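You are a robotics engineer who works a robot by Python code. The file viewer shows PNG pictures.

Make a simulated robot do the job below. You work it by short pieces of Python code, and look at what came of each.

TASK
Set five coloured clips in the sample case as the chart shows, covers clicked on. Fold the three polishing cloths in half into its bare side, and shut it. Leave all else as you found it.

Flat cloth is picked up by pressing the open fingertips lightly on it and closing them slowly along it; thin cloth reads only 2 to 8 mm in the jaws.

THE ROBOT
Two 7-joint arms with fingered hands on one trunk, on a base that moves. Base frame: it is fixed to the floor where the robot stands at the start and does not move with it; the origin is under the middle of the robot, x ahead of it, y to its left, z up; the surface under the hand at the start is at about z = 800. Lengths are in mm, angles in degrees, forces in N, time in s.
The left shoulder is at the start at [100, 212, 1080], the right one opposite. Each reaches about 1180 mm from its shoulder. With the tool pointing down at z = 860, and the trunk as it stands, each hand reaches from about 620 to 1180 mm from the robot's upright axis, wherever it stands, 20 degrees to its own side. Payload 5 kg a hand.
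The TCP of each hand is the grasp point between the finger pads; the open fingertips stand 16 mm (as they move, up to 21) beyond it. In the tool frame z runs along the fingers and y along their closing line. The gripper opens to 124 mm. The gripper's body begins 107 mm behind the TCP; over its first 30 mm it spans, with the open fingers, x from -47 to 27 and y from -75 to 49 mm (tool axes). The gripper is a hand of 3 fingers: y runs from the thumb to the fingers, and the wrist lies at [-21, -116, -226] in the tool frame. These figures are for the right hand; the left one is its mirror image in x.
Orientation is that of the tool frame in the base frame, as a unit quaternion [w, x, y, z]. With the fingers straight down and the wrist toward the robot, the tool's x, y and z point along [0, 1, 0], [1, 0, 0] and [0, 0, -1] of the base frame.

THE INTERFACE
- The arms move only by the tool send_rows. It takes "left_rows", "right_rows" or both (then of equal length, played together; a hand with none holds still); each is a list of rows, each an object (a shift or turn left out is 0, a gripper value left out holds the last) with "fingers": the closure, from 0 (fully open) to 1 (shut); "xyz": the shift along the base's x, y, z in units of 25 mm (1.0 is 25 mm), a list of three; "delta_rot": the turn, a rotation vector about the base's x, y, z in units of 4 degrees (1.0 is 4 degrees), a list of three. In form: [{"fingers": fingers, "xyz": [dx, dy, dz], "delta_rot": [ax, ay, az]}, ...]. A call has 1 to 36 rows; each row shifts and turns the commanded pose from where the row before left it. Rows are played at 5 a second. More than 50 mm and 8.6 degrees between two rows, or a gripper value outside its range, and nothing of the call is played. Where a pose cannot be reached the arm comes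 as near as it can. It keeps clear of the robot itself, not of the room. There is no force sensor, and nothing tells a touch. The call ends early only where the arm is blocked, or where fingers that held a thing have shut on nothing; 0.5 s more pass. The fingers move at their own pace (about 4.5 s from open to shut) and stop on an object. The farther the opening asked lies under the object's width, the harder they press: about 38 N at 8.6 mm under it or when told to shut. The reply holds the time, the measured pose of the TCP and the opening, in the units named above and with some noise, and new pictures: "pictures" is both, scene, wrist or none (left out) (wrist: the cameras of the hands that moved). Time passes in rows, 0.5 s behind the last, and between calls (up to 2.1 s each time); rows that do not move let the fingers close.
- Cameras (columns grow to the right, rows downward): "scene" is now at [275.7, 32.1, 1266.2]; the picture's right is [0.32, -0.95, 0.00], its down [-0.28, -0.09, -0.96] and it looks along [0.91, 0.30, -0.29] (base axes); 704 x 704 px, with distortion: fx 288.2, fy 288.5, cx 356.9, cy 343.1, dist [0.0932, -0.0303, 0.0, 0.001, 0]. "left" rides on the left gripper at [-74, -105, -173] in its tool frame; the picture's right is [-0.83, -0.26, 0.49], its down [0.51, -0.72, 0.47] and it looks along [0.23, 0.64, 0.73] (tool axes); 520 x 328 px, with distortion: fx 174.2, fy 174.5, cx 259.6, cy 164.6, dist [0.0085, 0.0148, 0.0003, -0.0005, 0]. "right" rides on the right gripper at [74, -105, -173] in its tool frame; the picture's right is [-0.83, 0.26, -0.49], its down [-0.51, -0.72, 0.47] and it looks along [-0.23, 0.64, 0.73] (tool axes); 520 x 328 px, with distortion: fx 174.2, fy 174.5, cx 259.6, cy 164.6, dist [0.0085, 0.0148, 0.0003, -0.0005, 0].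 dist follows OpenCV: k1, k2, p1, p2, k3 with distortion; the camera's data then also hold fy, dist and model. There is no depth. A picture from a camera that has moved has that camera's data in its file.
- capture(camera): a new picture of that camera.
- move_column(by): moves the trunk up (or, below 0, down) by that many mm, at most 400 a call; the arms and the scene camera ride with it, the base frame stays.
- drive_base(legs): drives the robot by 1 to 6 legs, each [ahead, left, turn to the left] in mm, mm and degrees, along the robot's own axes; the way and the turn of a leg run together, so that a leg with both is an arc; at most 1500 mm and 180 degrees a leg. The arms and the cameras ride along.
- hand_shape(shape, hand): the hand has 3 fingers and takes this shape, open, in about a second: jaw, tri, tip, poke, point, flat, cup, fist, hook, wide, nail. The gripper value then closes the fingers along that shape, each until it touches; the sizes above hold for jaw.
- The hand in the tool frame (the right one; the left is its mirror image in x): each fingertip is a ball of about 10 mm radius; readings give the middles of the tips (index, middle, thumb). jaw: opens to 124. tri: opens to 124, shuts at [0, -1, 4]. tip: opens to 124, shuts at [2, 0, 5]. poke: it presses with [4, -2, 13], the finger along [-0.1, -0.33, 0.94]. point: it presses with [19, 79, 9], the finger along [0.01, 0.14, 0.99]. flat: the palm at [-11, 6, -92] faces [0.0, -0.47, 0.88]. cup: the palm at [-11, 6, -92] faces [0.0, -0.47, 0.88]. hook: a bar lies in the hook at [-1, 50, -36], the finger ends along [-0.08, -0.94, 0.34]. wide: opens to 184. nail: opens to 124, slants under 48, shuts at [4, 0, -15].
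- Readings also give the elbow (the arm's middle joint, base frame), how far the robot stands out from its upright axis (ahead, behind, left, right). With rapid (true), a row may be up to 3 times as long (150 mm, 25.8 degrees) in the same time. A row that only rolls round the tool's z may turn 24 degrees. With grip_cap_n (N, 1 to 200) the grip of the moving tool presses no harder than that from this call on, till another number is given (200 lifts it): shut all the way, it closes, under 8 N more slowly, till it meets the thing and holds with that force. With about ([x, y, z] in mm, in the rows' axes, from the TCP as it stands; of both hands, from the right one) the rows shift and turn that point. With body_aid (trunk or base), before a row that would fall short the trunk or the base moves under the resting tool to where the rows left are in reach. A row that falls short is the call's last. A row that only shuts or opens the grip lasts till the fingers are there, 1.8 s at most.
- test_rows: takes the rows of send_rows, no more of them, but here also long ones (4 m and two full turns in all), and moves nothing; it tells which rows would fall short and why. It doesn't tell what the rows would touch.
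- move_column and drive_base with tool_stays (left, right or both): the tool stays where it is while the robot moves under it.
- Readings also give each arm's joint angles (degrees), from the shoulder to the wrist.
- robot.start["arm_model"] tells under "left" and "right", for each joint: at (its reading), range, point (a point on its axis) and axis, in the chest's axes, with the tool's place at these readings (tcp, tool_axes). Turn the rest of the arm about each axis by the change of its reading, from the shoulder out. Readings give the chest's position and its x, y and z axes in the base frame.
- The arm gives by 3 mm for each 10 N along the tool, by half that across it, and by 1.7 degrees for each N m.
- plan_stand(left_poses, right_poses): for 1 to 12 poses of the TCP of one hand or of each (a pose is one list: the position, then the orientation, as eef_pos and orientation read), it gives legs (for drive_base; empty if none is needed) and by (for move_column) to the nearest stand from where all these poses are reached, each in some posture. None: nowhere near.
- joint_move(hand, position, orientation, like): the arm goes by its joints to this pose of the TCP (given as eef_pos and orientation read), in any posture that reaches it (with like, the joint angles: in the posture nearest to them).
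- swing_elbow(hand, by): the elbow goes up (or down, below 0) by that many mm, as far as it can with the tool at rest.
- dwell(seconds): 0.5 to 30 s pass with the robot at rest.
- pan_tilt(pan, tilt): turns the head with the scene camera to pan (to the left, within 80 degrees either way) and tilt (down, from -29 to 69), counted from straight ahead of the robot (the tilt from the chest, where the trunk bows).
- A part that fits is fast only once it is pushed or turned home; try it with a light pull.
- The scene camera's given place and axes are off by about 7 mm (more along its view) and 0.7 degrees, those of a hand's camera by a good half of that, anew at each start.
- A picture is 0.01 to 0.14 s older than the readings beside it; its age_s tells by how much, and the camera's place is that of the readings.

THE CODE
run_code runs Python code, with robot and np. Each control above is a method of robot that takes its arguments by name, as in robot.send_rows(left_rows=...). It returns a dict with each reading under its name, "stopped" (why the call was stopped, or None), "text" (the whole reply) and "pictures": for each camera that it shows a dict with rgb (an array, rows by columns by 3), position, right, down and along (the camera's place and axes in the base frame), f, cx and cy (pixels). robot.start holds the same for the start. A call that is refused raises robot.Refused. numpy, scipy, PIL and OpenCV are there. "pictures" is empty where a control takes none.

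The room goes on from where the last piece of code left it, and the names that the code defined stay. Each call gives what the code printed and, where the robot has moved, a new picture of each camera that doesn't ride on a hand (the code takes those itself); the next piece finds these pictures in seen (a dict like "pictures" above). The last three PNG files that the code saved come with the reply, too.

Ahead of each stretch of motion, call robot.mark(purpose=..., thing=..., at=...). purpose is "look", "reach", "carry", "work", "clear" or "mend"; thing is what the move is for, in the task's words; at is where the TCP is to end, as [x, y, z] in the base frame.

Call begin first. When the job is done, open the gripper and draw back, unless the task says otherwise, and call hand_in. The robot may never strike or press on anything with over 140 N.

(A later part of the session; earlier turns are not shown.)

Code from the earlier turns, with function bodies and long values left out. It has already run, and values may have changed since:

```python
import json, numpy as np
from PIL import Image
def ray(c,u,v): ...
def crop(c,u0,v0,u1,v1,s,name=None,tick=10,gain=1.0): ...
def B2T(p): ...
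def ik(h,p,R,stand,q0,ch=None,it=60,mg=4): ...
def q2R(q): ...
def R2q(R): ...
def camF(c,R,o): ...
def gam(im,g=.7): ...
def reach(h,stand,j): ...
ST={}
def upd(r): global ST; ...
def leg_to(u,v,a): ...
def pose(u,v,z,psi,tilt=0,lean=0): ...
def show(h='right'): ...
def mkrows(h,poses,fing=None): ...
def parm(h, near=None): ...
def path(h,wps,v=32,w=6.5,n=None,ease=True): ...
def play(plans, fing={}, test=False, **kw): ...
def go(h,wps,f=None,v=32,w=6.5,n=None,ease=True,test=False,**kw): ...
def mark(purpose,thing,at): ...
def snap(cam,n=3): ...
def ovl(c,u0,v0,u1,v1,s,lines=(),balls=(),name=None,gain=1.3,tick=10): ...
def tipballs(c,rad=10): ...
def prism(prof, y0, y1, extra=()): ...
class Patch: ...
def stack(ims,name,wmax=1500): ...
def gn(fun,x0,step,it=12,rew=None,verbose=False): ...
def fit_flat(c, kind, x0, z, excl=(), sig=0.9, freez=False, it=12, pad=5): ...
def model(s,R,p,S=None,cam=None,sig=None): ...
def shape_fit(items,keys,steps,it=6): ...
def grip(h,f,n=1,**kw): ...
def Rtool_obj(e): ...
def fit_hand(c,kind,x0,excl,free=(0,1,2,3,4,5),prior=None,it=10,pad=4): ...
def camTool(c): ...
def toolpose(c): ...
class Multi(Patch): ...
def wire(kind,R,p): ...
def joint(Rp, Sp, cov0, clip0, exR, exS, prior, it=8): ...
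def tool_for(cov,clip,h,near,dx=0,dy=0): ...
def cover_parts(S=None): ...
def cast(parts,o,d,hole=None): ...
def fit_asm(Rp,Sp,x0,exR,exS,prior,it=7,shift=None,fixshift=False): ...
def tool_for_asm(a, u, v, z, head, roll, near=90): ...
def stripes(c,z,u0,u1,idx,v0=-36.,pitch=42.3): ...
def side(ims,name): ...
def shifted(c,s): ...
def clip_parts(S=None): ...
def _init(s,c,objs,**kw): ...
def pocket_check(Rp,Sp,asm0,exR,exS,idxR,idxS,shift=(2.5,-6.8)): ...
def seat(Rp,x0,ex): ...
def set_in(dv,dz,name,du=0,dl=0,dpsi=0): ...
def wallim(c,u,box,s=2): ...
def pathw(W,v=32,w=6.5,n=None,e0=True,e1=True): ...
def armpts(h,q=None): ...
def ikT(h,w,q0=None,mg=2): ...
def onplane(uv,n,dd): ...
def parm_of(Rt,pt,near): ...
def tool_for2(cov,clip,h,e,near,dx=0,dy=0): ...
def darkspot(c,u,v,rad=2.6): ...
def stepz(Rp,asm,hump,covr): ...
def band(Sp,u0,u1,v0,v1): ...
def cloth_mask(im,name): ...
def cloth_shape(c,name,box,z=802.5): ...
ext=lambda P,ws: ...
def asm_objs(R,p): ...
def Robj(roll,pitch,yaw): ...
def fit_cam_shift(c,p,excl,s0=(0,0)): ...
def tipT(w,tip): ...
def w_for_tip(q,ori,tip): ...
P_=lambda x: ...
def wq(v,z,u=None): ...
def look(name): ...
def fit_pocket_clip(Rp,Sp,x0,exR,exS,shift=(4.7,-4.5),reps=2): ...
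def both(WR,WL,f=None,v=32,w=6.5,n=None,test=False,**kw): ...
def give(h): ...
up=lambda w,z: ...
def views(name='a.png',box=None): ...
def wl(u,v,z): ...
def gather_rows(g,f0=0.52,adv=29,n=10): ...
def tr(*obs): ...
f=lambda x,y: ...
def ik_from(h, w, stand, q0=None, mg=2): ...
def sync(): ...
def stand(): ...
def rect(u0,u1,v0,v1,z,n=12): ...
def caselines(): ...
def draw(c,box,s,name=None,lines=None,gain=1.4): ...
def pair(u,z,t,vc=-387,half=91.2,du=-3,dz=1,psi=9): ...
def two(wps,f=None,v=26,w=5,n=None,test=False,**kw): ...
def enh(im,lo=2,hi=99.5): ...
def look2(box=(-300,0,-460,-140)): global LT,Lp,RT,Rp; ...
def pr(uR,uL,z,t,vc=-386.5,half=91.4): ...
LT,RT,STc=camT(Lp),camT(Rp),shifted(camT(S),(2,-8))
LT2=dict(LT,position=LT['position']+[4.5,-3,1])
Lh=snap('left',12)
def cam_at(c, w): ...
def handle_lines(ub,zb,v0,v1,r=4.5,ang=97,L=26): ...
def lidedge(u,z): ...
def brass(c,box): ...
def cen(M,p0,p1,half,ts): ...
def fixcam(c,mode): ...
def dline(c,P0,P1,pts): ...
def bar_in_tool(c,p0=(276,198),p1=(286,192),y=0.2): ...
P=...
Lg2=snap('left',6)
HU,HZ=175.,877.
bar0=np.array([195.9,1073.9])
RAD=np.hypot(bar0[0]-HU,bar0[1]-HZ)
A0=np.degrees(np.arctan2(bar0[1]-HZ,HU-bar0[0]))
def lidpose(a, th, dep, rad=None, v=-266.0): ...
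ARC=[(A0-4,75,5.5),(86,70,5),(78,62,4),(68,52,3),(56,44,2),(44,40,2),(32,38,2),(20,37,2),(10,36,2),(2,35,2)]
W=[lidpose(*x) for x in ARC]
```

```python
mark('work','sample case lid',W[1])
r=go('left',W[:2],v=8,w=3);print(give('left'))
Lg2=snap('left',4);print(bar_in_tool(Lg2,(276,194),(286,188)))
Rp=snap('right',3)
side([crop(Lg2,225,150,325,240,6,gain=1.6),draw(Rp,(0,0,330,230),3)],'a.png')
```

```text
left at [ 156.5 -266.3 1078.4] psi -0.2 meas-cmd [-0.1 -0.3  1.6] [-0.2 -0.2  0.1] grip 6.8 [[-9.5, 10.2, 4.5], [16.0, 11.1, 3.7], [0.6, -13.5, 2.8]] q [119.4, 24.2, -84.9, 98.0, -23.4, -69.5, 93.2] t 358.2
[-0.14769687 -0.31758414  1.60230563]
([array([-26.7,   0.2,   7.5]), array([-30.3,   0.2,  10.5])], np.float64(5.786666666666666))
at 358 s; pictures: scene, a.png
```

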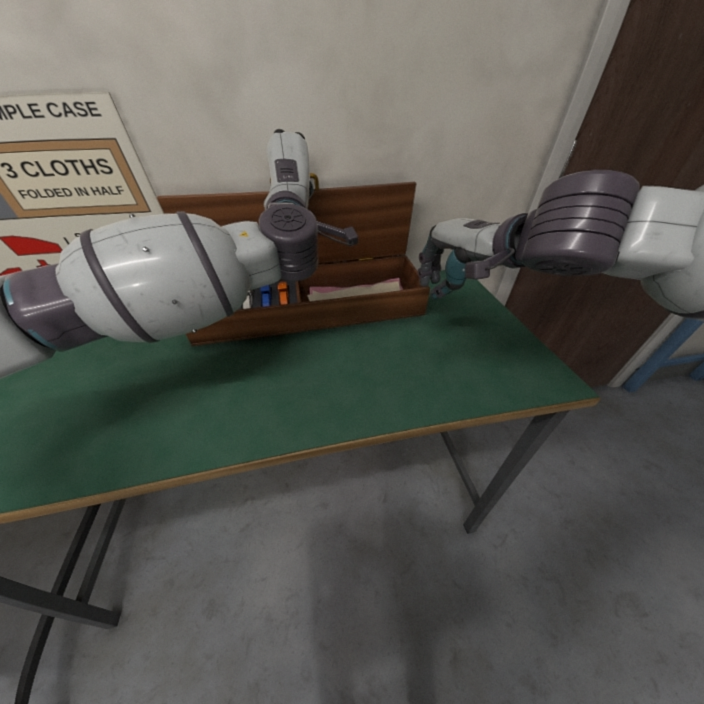

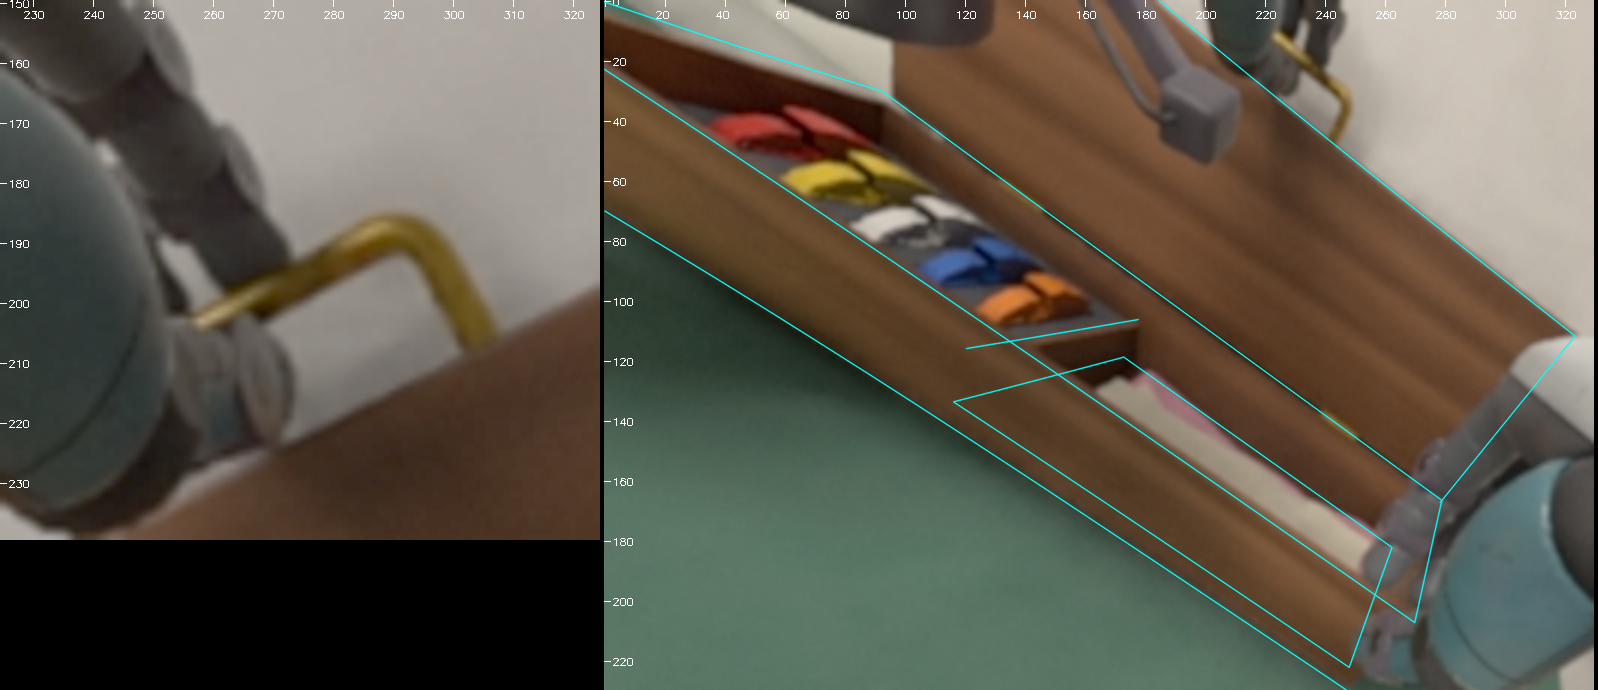

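```python
W=[lidpose(a,th,d,RAD+0.8) for a,th,d in ARC]
mark('work','sample case lid',W[5])
r=go('left',W[2:6],v=13,w=3.5);print(give('left'))
print('elbow',B2T(ST['left_elbow']).round())
Lg2=snap('left',4);print(bar_in_tool(Lg2,(276,194),(286,188),y=-1))
Rp=snap('right',3)
side([crop(Lg2,225,150,325,240,6,gain=1.6),draw(Rp,(0,0,330,230),3)],'a.png')
```

```text
left at [  33.  -266.6 1015.5] psi 0.1 meas-cmd [ 1.8 -0.6 -1.5] [-0.2 -0.1 -0.1] grip 5.7 [[-8.5, 8.0, 3.8], [14.9, 9.0, 3.0], [0.3, -12.6, 1.9]] q [121.6, 27.7, -80.2, 114.6, 12.9, -85.0, 80.1] t 361.2
[ 1.80627977 -0.57449445 -1.52009057]
elbow [-293.  183. 1048.]
([array([-28.5,  -1. ,  -2. ]), array([-32.1,  -1. ,   0.9])], np.float64(5.786666666666666))
at 361 s; pictures: scene, a.png
```

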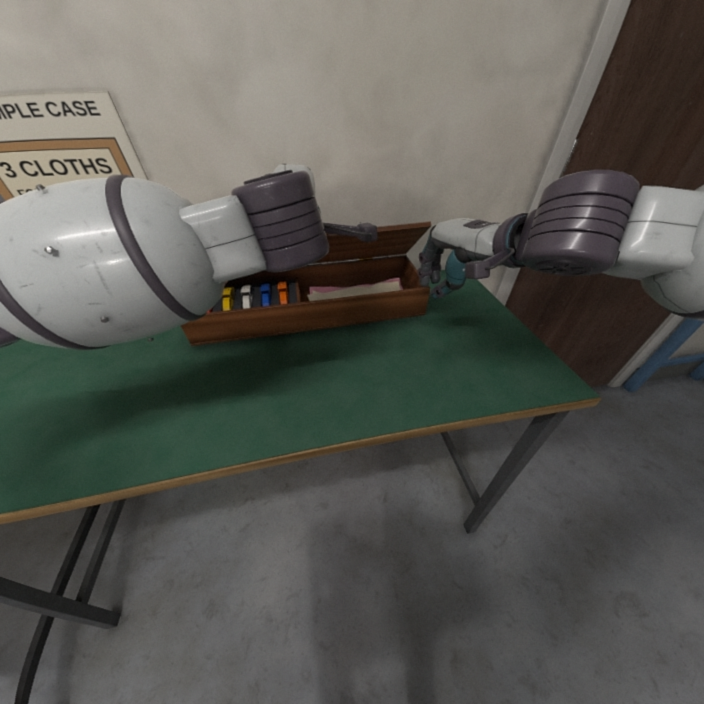

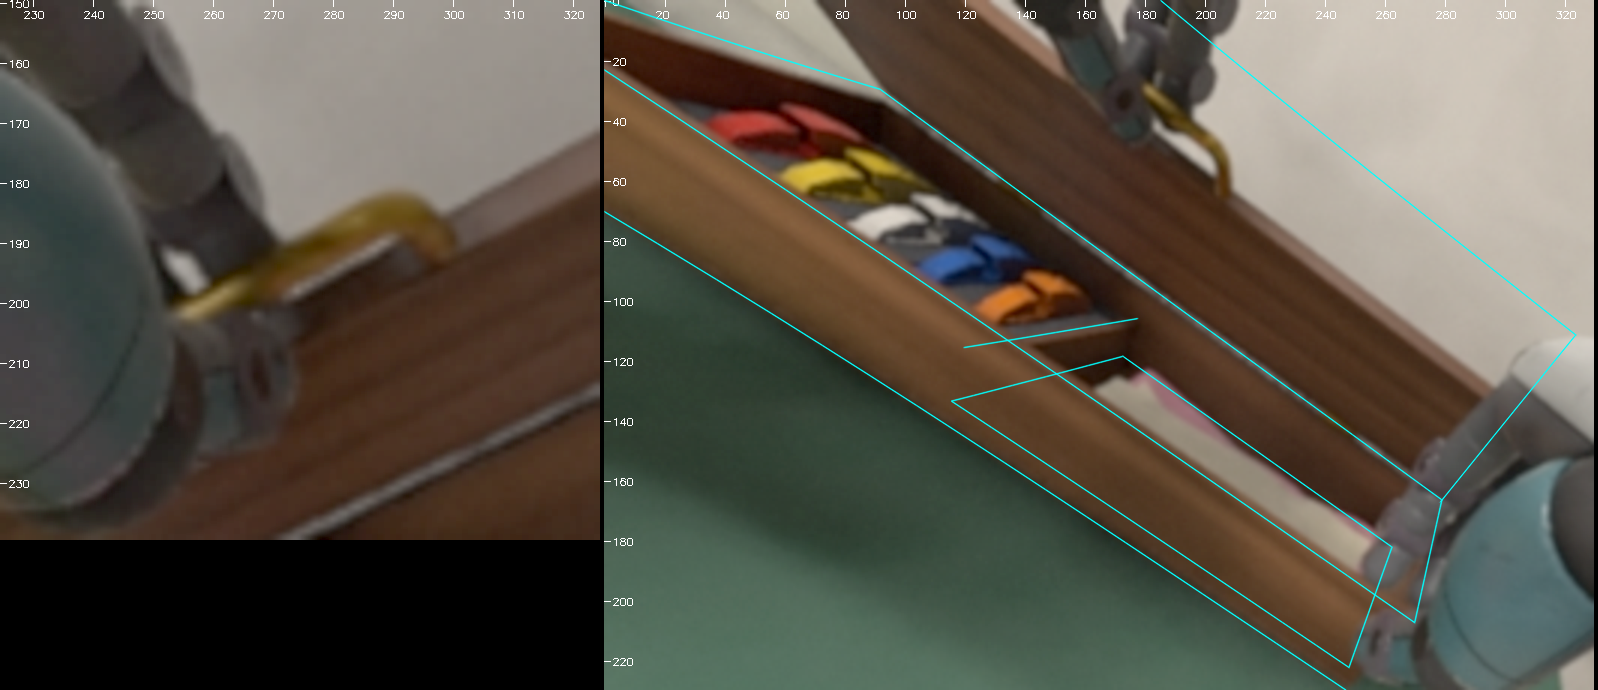

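```python
def lidpose2(a,th,dep=-2,rad=200.4,yb=-1.5):
    a_,t_=np.radians(a),np.radians(th)
    b=np.array([HU-rad*np.cos(a_),HZ+rad*np.sin(a_)]);z=np.array([np.sin(t_),-np.cos(t_)]);y=np.array([np.cos(t_),np.sin(t_)])
    p=b-dep*z-yb*y;return (p[0],-266.,p[1],0,-th,0)
W=[lidpose2(a,41) for a in(38,30,22,14,8,3.5)];print(np.round(W,1))
mark('work','sample case lid',W[-1])
r=go('left',W,v=13,w=3.5);print(give('left'))
print('elbow',B2T(ST['left_elbow']).round())
Lg2=snap('left',4);print(bar_in_tool(Lg2,(276,194),(286,188),y=-1.5))
Rp=snap('right',3)
side([crop(Lg2,200,120,380,270,4,gain=1.6),crop(Rp,0,0,300,230,3,gain=1.4)],'a.png')
```

```text
[[  19.5 -266.   999.9    0.   -41.     0. ]
 [   3.9 -266.   976.7    0.   -41.     0. ]
 [  -8.4 -266.   951.5    0.   -41.     0. ]
 [ -17.  -266.   925.     0.   -41.     0. ]
 [ -21.  -266.   904.4    0.   -41.     0. ]
 [ -22.6 -266.   888.7    0.   -41.     0. ]]
left at [ -21.3 -266.6  888.7] psi -0.1 meas-cmd [ 1.2 -0.6 -0. ] [0.  0.2 0. ] grip 4.2 [[-8.4, 5.1, 4.1], [14.1, 6.0, 2.6], [-0.1, -9.2, 1.1]] q [112.7, 29.3, -88.1, 121.1, -0.7, -88.3, 87.4] t 364.4
[ 1.24806157 -0.55451927 -0.00879671]
elbow [-310.  194.  976.]
([array([-29.1,  -1.5,  -8.1]), array([-32.7,  -1.5,  -5.2])], np.float64(5.973333333333334))
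at 364 s; pictures: scene, a.png
```

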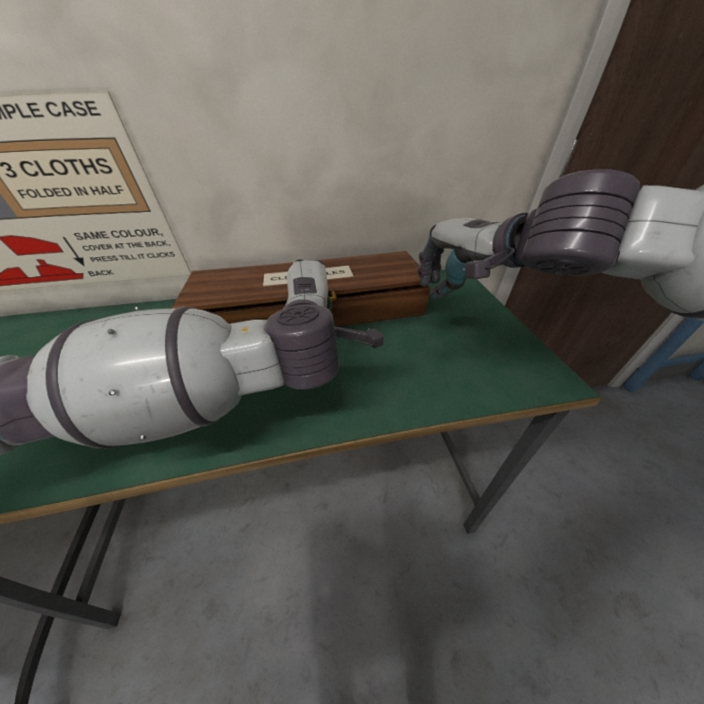

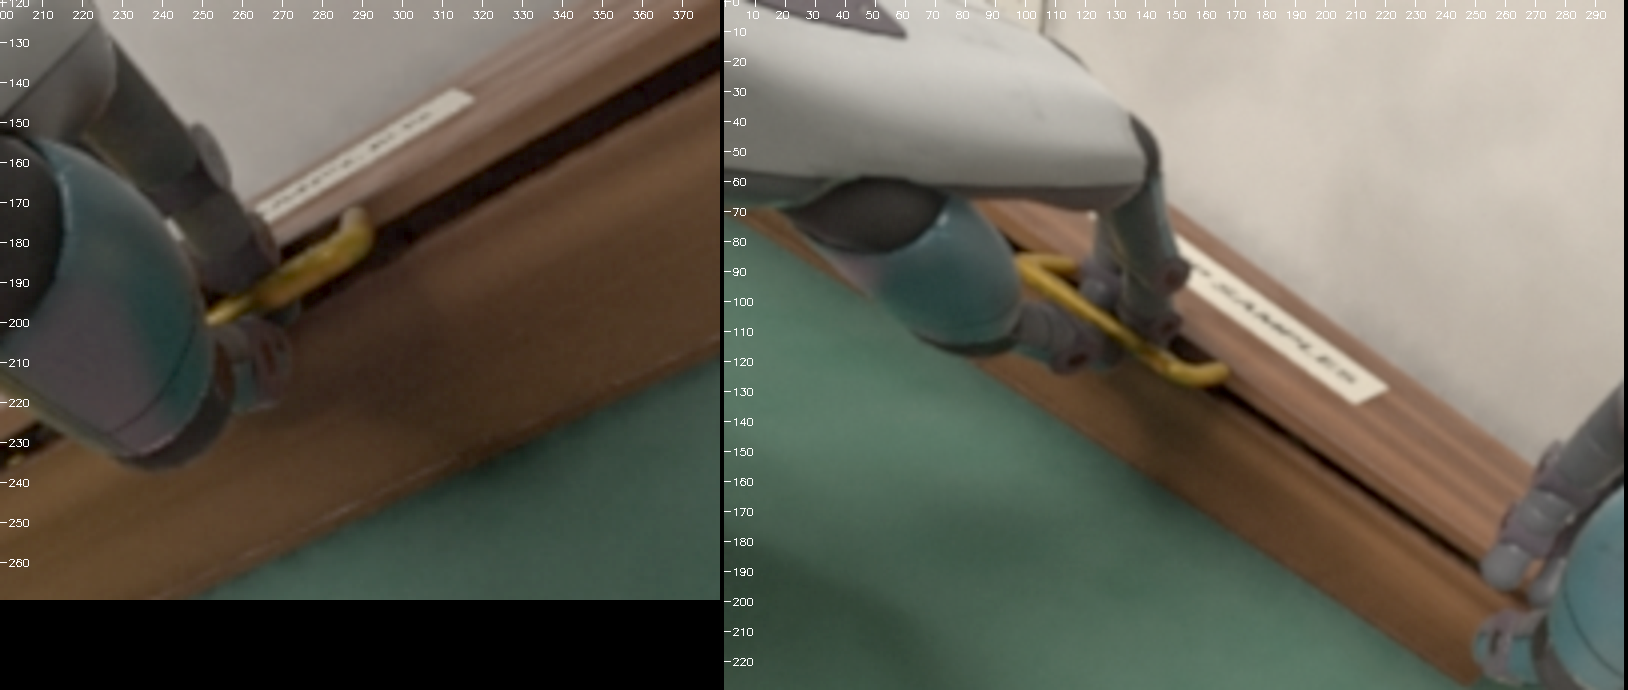

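```python
mark('work','sample case lid',(-24,-266,871))
r=go('left',[(-24,-266,879,0,-41,0),(-24.3,-266,871.5,0,-41,0)],v=5);print(give('left'))
Lg2=snap('left',6)
Rp=snap('right',6)
side([crop(Lg2,200,100,400,270,4,gain=1.6),crop(Rp,0,0,300,230,3,gain=1.4)],'a.png')
```

```text
left at [ -22.5 -266.5  875.8] psi -0.2 meas-cmd [ 1.8 -0.5  4.3] [-0.3  0.4  0.1] grip 4.2 [[-9.0, 7.1, 4.1], [14.1, 6.0, 2.6], [0.6, -8.7, 1.0]] q [111.7, 29.2, -89.1, 120.9, -2.7, -88.2, 88.1] t 365.9
[ 1.75032451 -0.50914081  4.3       ]
at 366 s; pictures: scene, a.png
```

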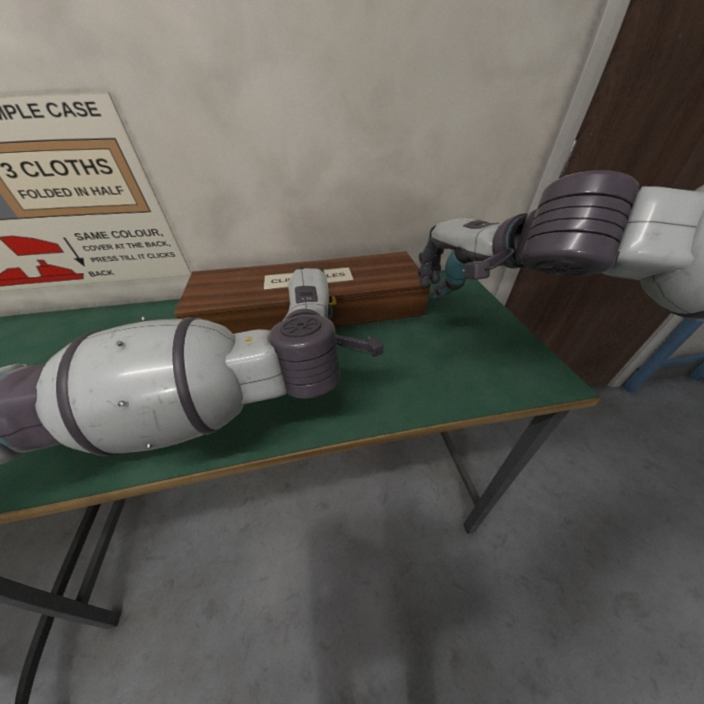

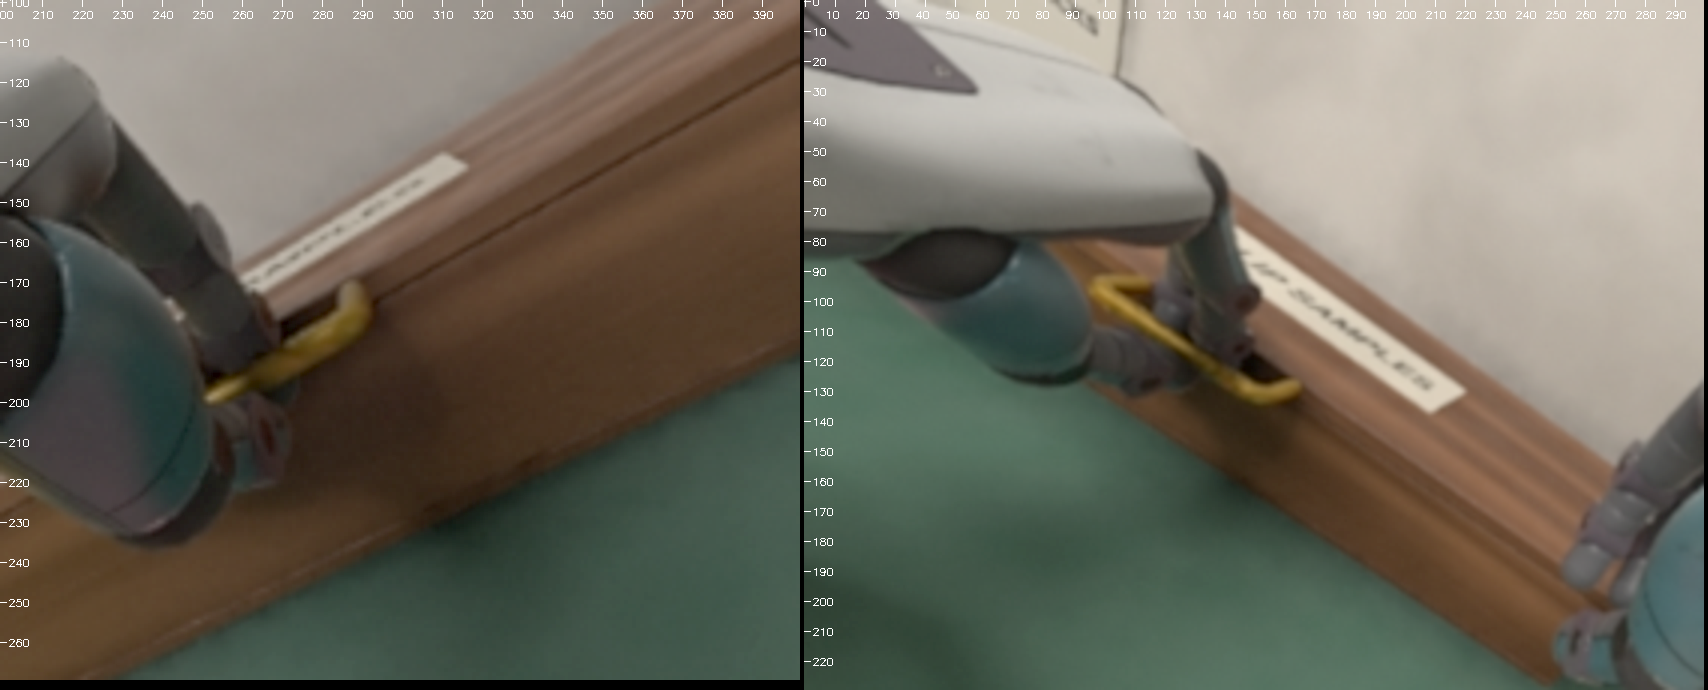

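```python
print(parm('left'),parm('right'))
```

```text
[-2.430000e+01 -2.660000e+02  8.715000e+02  0.000000e+00 -4.100000e+01
  2.037766e-16] [-8.0000000e+01 -5.0000000e+02  9.3500000e+02  9.0000000e+00
 -2.2000000e+01 -7.9513867e-16]
at 366 s; pictures: none, as the robot has not moved
```

```python
Lp,Rp=views('a.png')
S=snap('scene',3)
Image.fromarray(S['rgb']).resize((1056,1056),Image.BICUBIC).save('b.png')
show('left');show('right')
```

```text
left at [ -22.5 -266.5  875.8] psi -0.2 meas-cmd [ 1.8 -0.5  4.3] [-0.3  0.4  0.1] grip 4.2 [[-9.0, 7.1, 4.1], [14.1, 6.0, 2.6], [0.6, -8.7, 1.0]] q [111.7, 29.2, -89.1, 120.9, -2.7, -88.2, 88.1] t 365.9
right at [ -79.8 -501.2  935.4] psi 9.1 meas-cmd [ 0.2 -1.2  0.4] [ 0.4 -0.3 -0.1] grip 12.5 [[8.6, 14.0, 4.6], [-15.2, 15.5, 5.0], [0.1, -17.2, 3.2]] q [126.1, 78.0, -86.2, 132.8, 42.1, -58.1, 63.6] t 365.9
at 366 s; pictures: a.png, b.png
```

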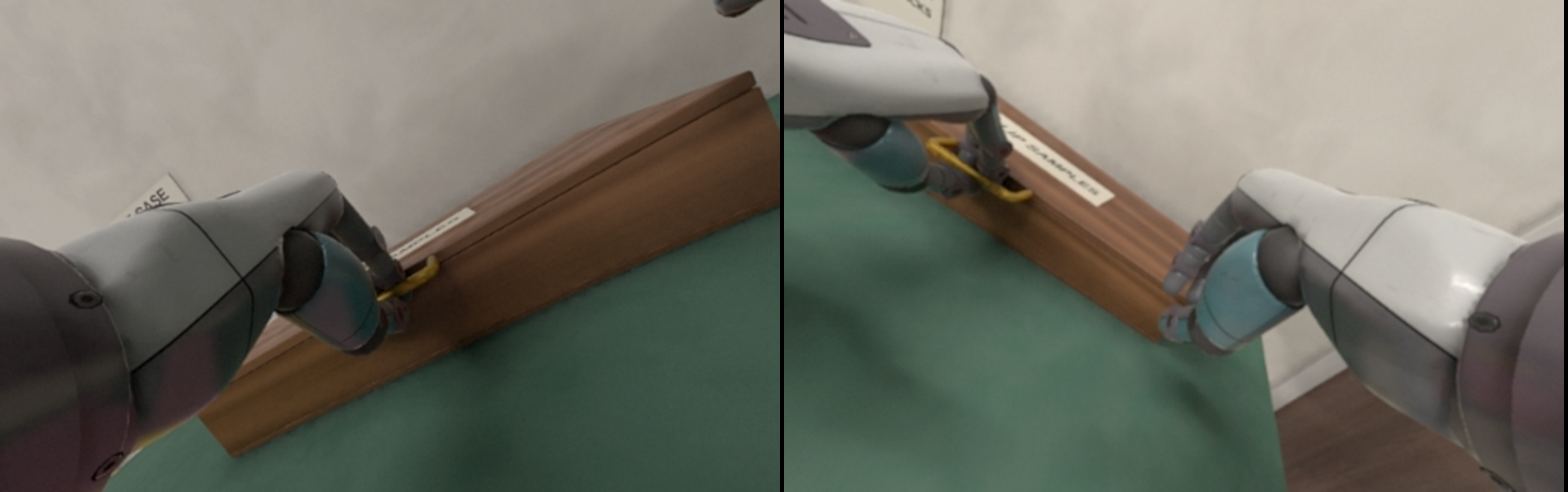

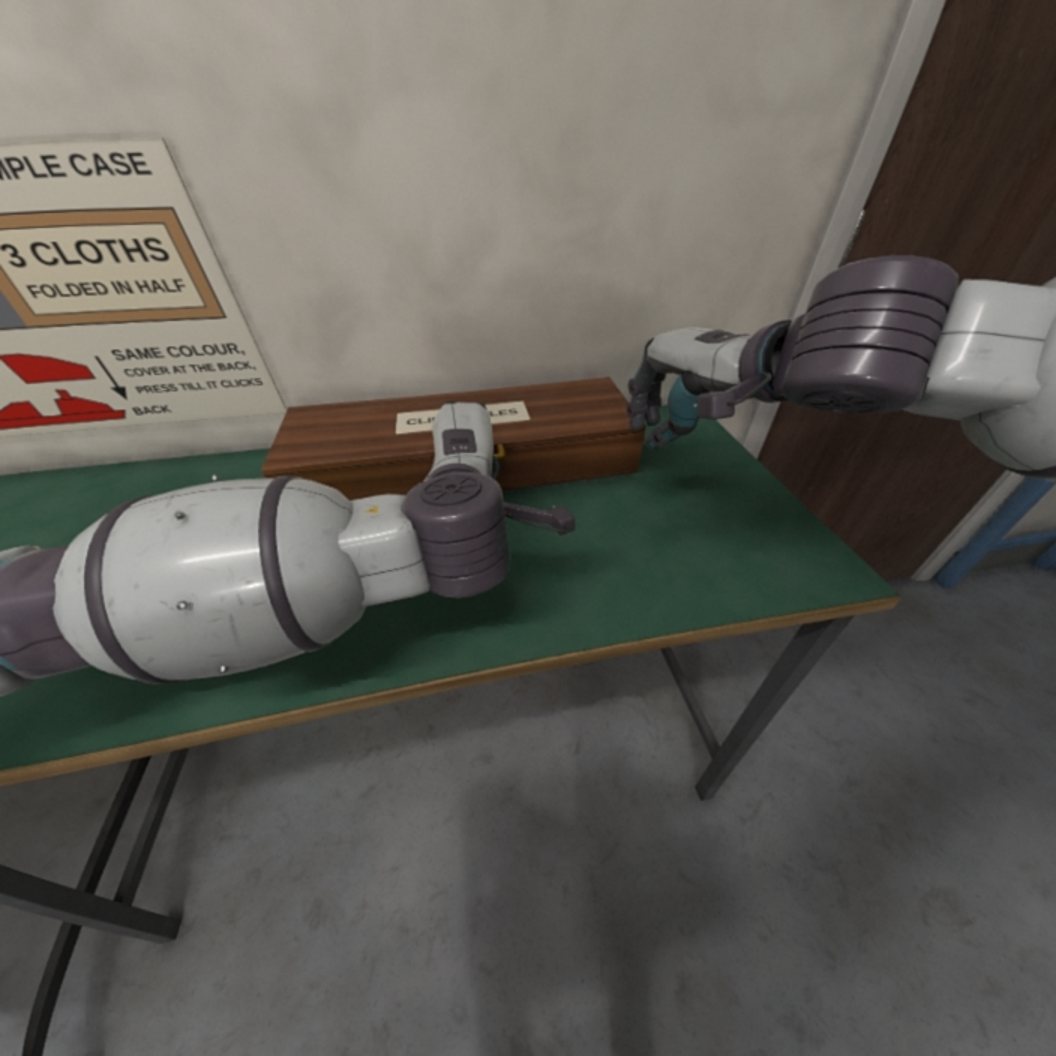

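```python
mark('clear','sample case',(-170,-250,985))
ez=np.array([-0.656,0,0.755]);P0=np.array([-25.0,-266,873.8])
L=[np.r_[-24.3,-266,873.2,0,-41,0],np.r_[P0,0,-41,0],np.r_[P0+1.5*ez,0,-41,0],np.r_[P0+5*ez,0,-41,0],np.r_[P0+11*ez,0,-41,0],np.r_[P0+20*ez,0,-41,0]]
fl=[0.88,None,None,None,0.86,None]
tail=pathw([np.r_[P0+20*ez,0,-41,0],np.r_[P0+55*ez,0,-40,0],(-115,-255,955,0,-35,0),(-175,-225,975,0,-30,0)],v=18,e0=False)
n2=len(tail)
L=np.vstack([L,tail]);fl=fl+[None,0.0]+[None]*(n2-2)
R=pathw([parm('right'),(-130,-505,960,8,-24,0),(-175,-510,975,6,-26,0)],n=len(L))
fr=[None]*3+[0.0]+[None]*(len(L)-4)
# hold still only as long as the fingers need to finish opening
print(len(L));print(L.round(1))
play({'left':L,'right':R},test=True)
```

```text
17
[[ -24.3 -266.   873.2    0.   -41.     0. ]
 [ -25.  -266.   873.8    0.   -41.     0. ]
 [ -26.  -266.   874.9    0.   -41.     0. ]
 [ -28.3 -266.   877.6    0.   -41.     0. ]
 [ -32.2 -266.   882.1    0.   -41.     0. ]
 [ -38.1 -266.   888.9    0.   -41.     0. ]
 [ -48.8 -266.   902.3    0.   -40.6    0. ]
 [ -60.3 -266.   914.6    0.   -40.     0. ]
 [ -72.9 -265.1  926.     0.   -39.1    0. ]
 [ -86.3 -262.7  936.9    0.   -37.9    0. ]
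 [-100.1 -259.2  946.7    0.   -36.4    0. ]
 [-114.2 -255.2  954.6    0.   -35.1    0. ]
 [-128.3 -250.4  960.9    0.   -33.8    0. ]
 [-142.7 -243.8  966.6    0.   -32.6    0. ]
 [-157.3 -235.8  971.2    0.   -31.4    0. ]
 [-169.5 -228.4  974.1    0.   -30.4    0. ]
 [-175.  -225.   975.     0.   -30.     0. ]]
17 rows: right hand would fall short: row 14, 15, 16 (row 14: joint 4 at its end (1 is at the shoulder); short by 5.0 mm and 0.0 degrees; the last pose is in reach with the trunk moved by -150.0 mm; with body_aid the robot looks for a place from which the rows are in reach)
left fingertips at the last pose, as now bent (base frame): [[600.0, 202.0, 975.0], [594.0, 225.0, 976.0], [584.0, 207.0, 970.0]]
right fingertips at the last pose, as now bent (base frame): [[660.0, -57.0, 977.0], [668.0, -80.0, 979.0], [635.0, -74.0, 965.0]]
at 366 s; pictures: scene
```

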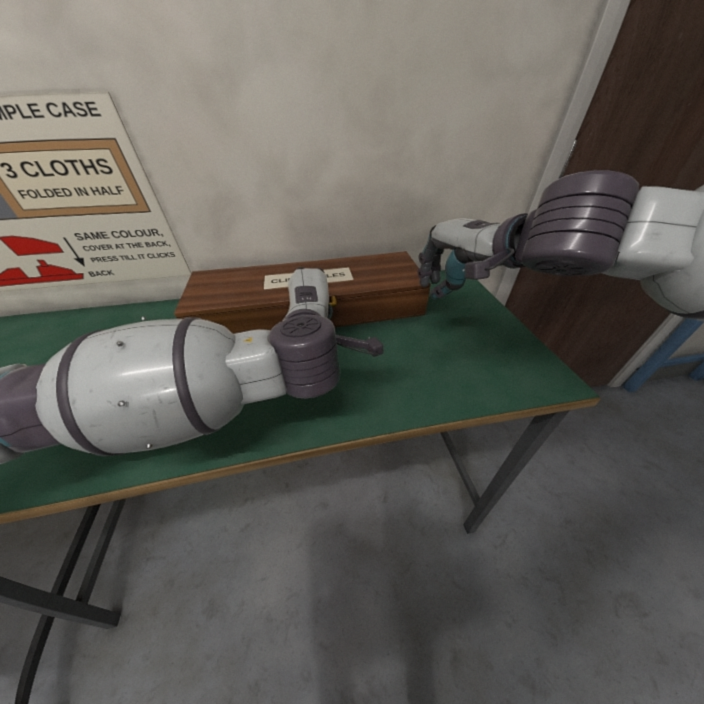

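```python
L=[np.r_[-24.3,-266,873.2,0,-41,0],np.r_[P0,0,-41,0],np.r_[P0+1.5*ez,0,-41,0],np.r_[P0+5*ez,0,-41,0],np.r_[P0+11*ez,0,-41,0],np.r_[P0+20*ez,0,-41,0]]
fl=[0.88,None,None,None,0.86,None]
tail=pathw([np.r_[P0+20*ez,0,-41,0],np.r_[P0+55*ez,0,-40,0],(-115,-240,945,-1,-36,0),(-165,-150,955,-5,-32,0)],v=13,e0=False)
n2=len(tail)
L=np.vstack([L,tail]);fl=fl+[None,None,0.0]+[None]*(n2-3)
R=pathw([parm('right'),(-140,-545,955,9,-22,0)],n=len(L))
fr=[None]*5+[0.0]+[None]*(len(L)-6)
print(len(L))
ps={h:[pose(*x) for x in pl] for h,pl in {'left':L,'right':R}.items()}
tx=robot.test_rows(left_rows=mkrows('left',ps['left']),right_rows=mkrows('right',ps['right']))['text'];print(tx[:500])
if 'fall short' not in tx or 'no row' in tx.lower() or 'none' in tx.lower()[:80]:
    mark('clear','sample case',(-165,-150,955))
    r=play({'left':L,'right':R},{'left':fl,'right':fr})
    Lp,Rp=views('a.png')
    S=snap('scene',4)
    crop(S,150,220,480,370,4,'b.png',tick=0,gain=1.3)
```

```text
24
left hand would fall short: row 23 (row 23: joint 4 at its end (1 is at the shoulder); short by 12.0 mm and 1.0 degrees; the last pose is in reach with the trunk moved by 50.0 mm; with body_aid the robot looks for a place from which the rows are in reach)
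left fingertips at the last pose, as now bent (base frame): [[594.0, 276.0, 956.0], [590.0, 300.0, 956.0], [579.0, 283.0, 950.0]]
right fingertips at the last pose, as now bent (base frame): [[702.0, -83.0, 956.0], [711.0, -106.0, 957.0], [676.
at 366 s; pictures: scene
```

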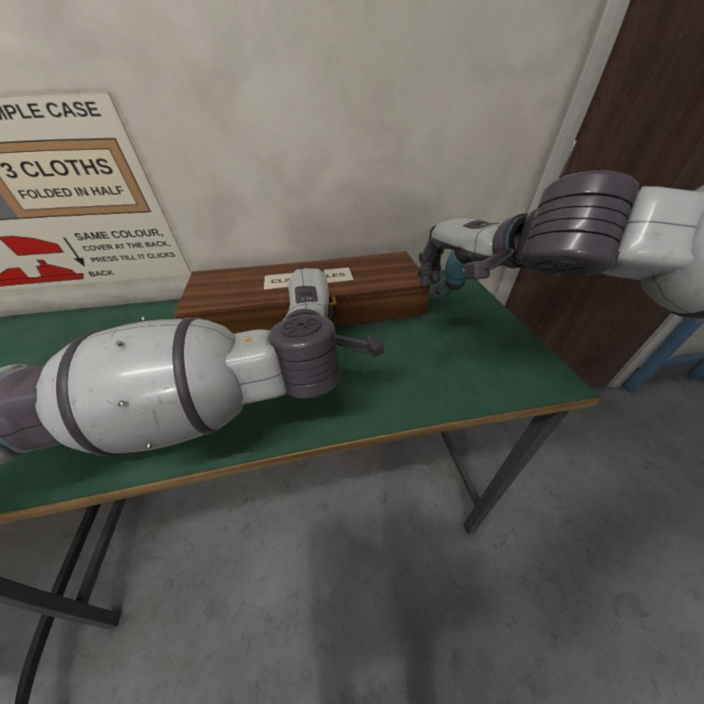

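```python
L=[np.r_[-24.3,-266,873.2,0,-41,0],np.r_[P0,0,-41,0],np.r_[P0+1.5*ez,0,-41,0],np.r_[P0+5*ez,0,-41,0],np.r_[P0+11*ez,0,-41,0],np.r_[P0+20*ez,0,-41,0]]
fl=[0.88,None,None,None,0.86,None]
tail=pathw([np.r_[P0+20*ez,0,-41,0],np.r_[P0+55*ez,0,-40,0],(-110,-240,945,-1,-35,0),(-140,-160,960,-4,-28,0)],v=12,e0=False)
n2=len(tail)
L=np.vstack([L,tail]);fl=fl+[None,None,0.0]+[None]*(n2-3)
R=pathw([parm('right'),(-140,-545,955,9,-22,0)],n=len(L))
fr=[None]*5+[0.0]+[None]*(len(L)-6)
print(len(L))
ps={h:[pose(*x) for x in pl] for h,pl in {'left':L,'right':R}.items()}
tx=robot.test_rows(left_rows=mkrows('left',ps['left']),right_rows=mkrows('right',ps['right']))['text'];print(tx[:400])
if 'would fall short: row' not in tx:
    mark('clear','sample case',(-140,-160,960))
    r=play({'left':L,'right':R},{'left':fl,'right':fr})
    Lp,Rp=views('a.png')
    S=snap('scene',4)
    crop(S,150,220,480,370,4,'b.png',tick=0,gain=1.3)
```

```text
24
every row is in reach
left fingertips at the last pose, as now bent (base frame): [[621.0, 271.0, 960.0], [616.0, 295.0, 961.0], [605.0, 278.0, 956.0]]
right fingertips at the last pose, as now bent (base frame): [[702.0, -83.0, 956.0], [711.0, -106.0, 957.0], [676.0, -102.0, 946.0]]
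left at [-139.7 -161.3  960.3] psi -4.0 meas-cmd [ 0.3 -1.3  0.3] [-0.3  0.3 -0. ] grip 117.4 [[-9.0, 70.6, 4.3], [16.4, 72.1, 4.6], [0.0, -71.8, 2.0]] q [117.1, 46.2, -75.9, 140.1, 26.4, -90.2, 79.2] t 371.0
right at [-139.2 -545.9  954.9] psi 9.1 meas-cmd [ 0.8 -0.9 -0.1] [ 0.2 -0.3 -0.1] grip 118.9 [[8.9, 70.5, 4.5], [-16.3, 72.6, 4.4], [-0.2, -70.8, 1.9]] q [126.8, 88.6, -83.4, 138.7, 48.1, -56.0, 58.3] t 371.0
at 372 s; pictures: scene, a.png, b.png
```

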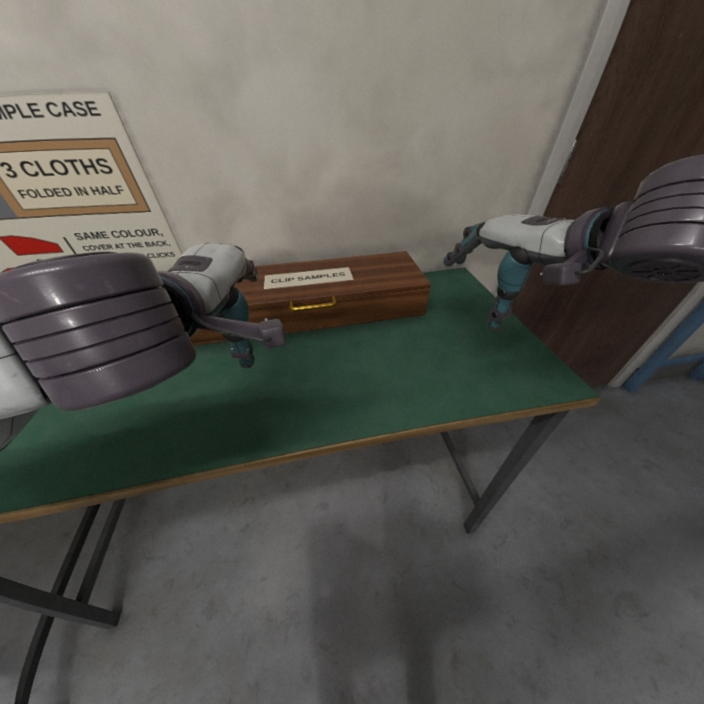

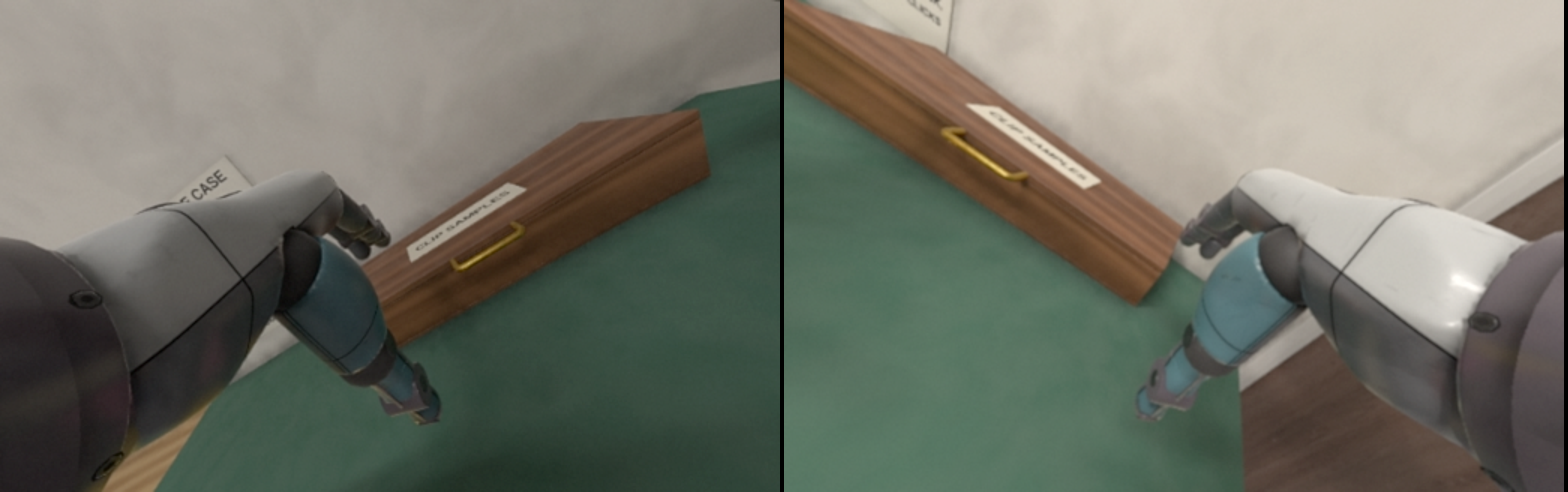

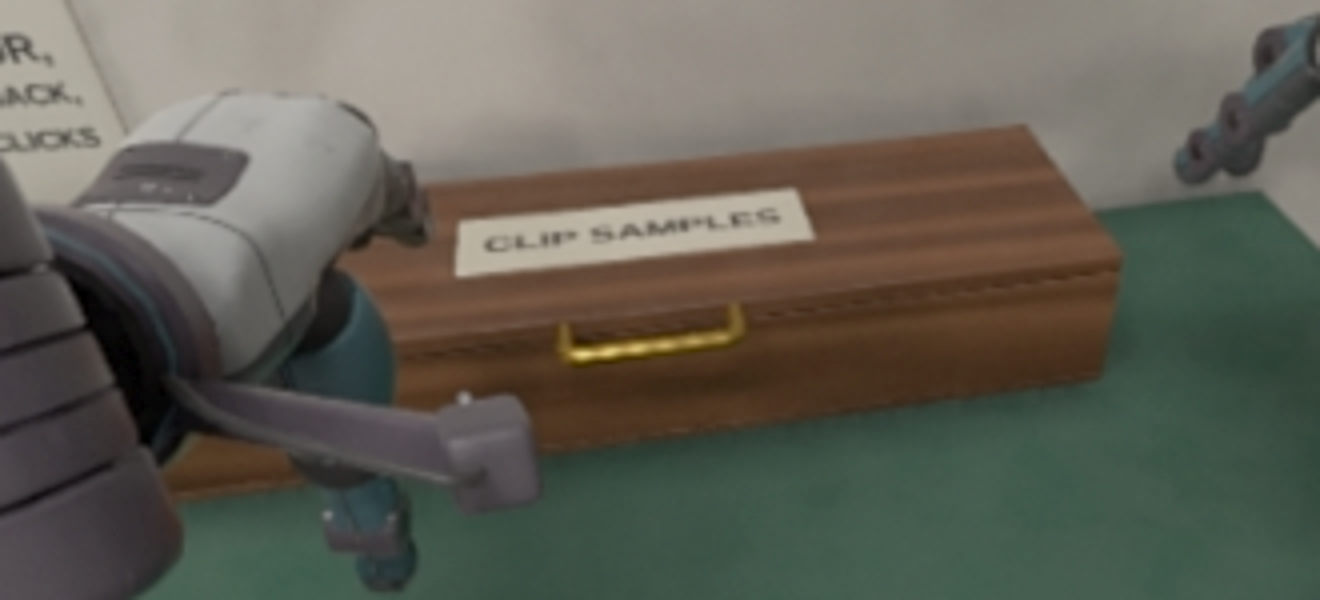

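```python
Lp=snap('left',6);Rp=snap('right',6)
a=crop(Lp,250,55,490,235,4,tick=0,gain=1.5);b=crop(Rp,60,40,280,220,4,tick=0,gain=1.3)
side([a,b],'a.png')
```

```text
at 376 s; pictures: a.png
```

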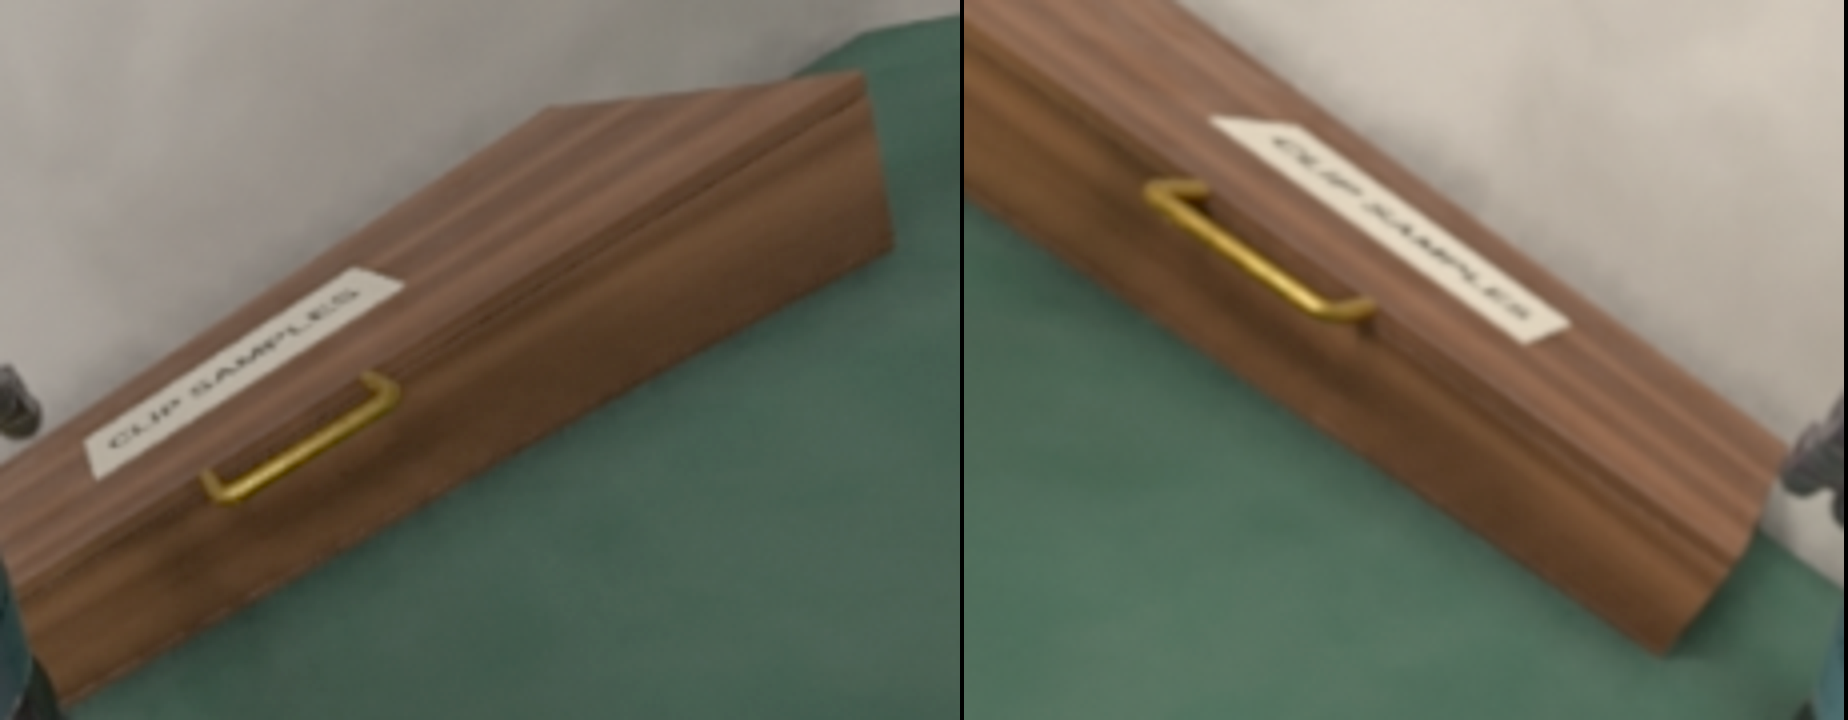

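Request:
hand_in()

```text
Handed in.
```

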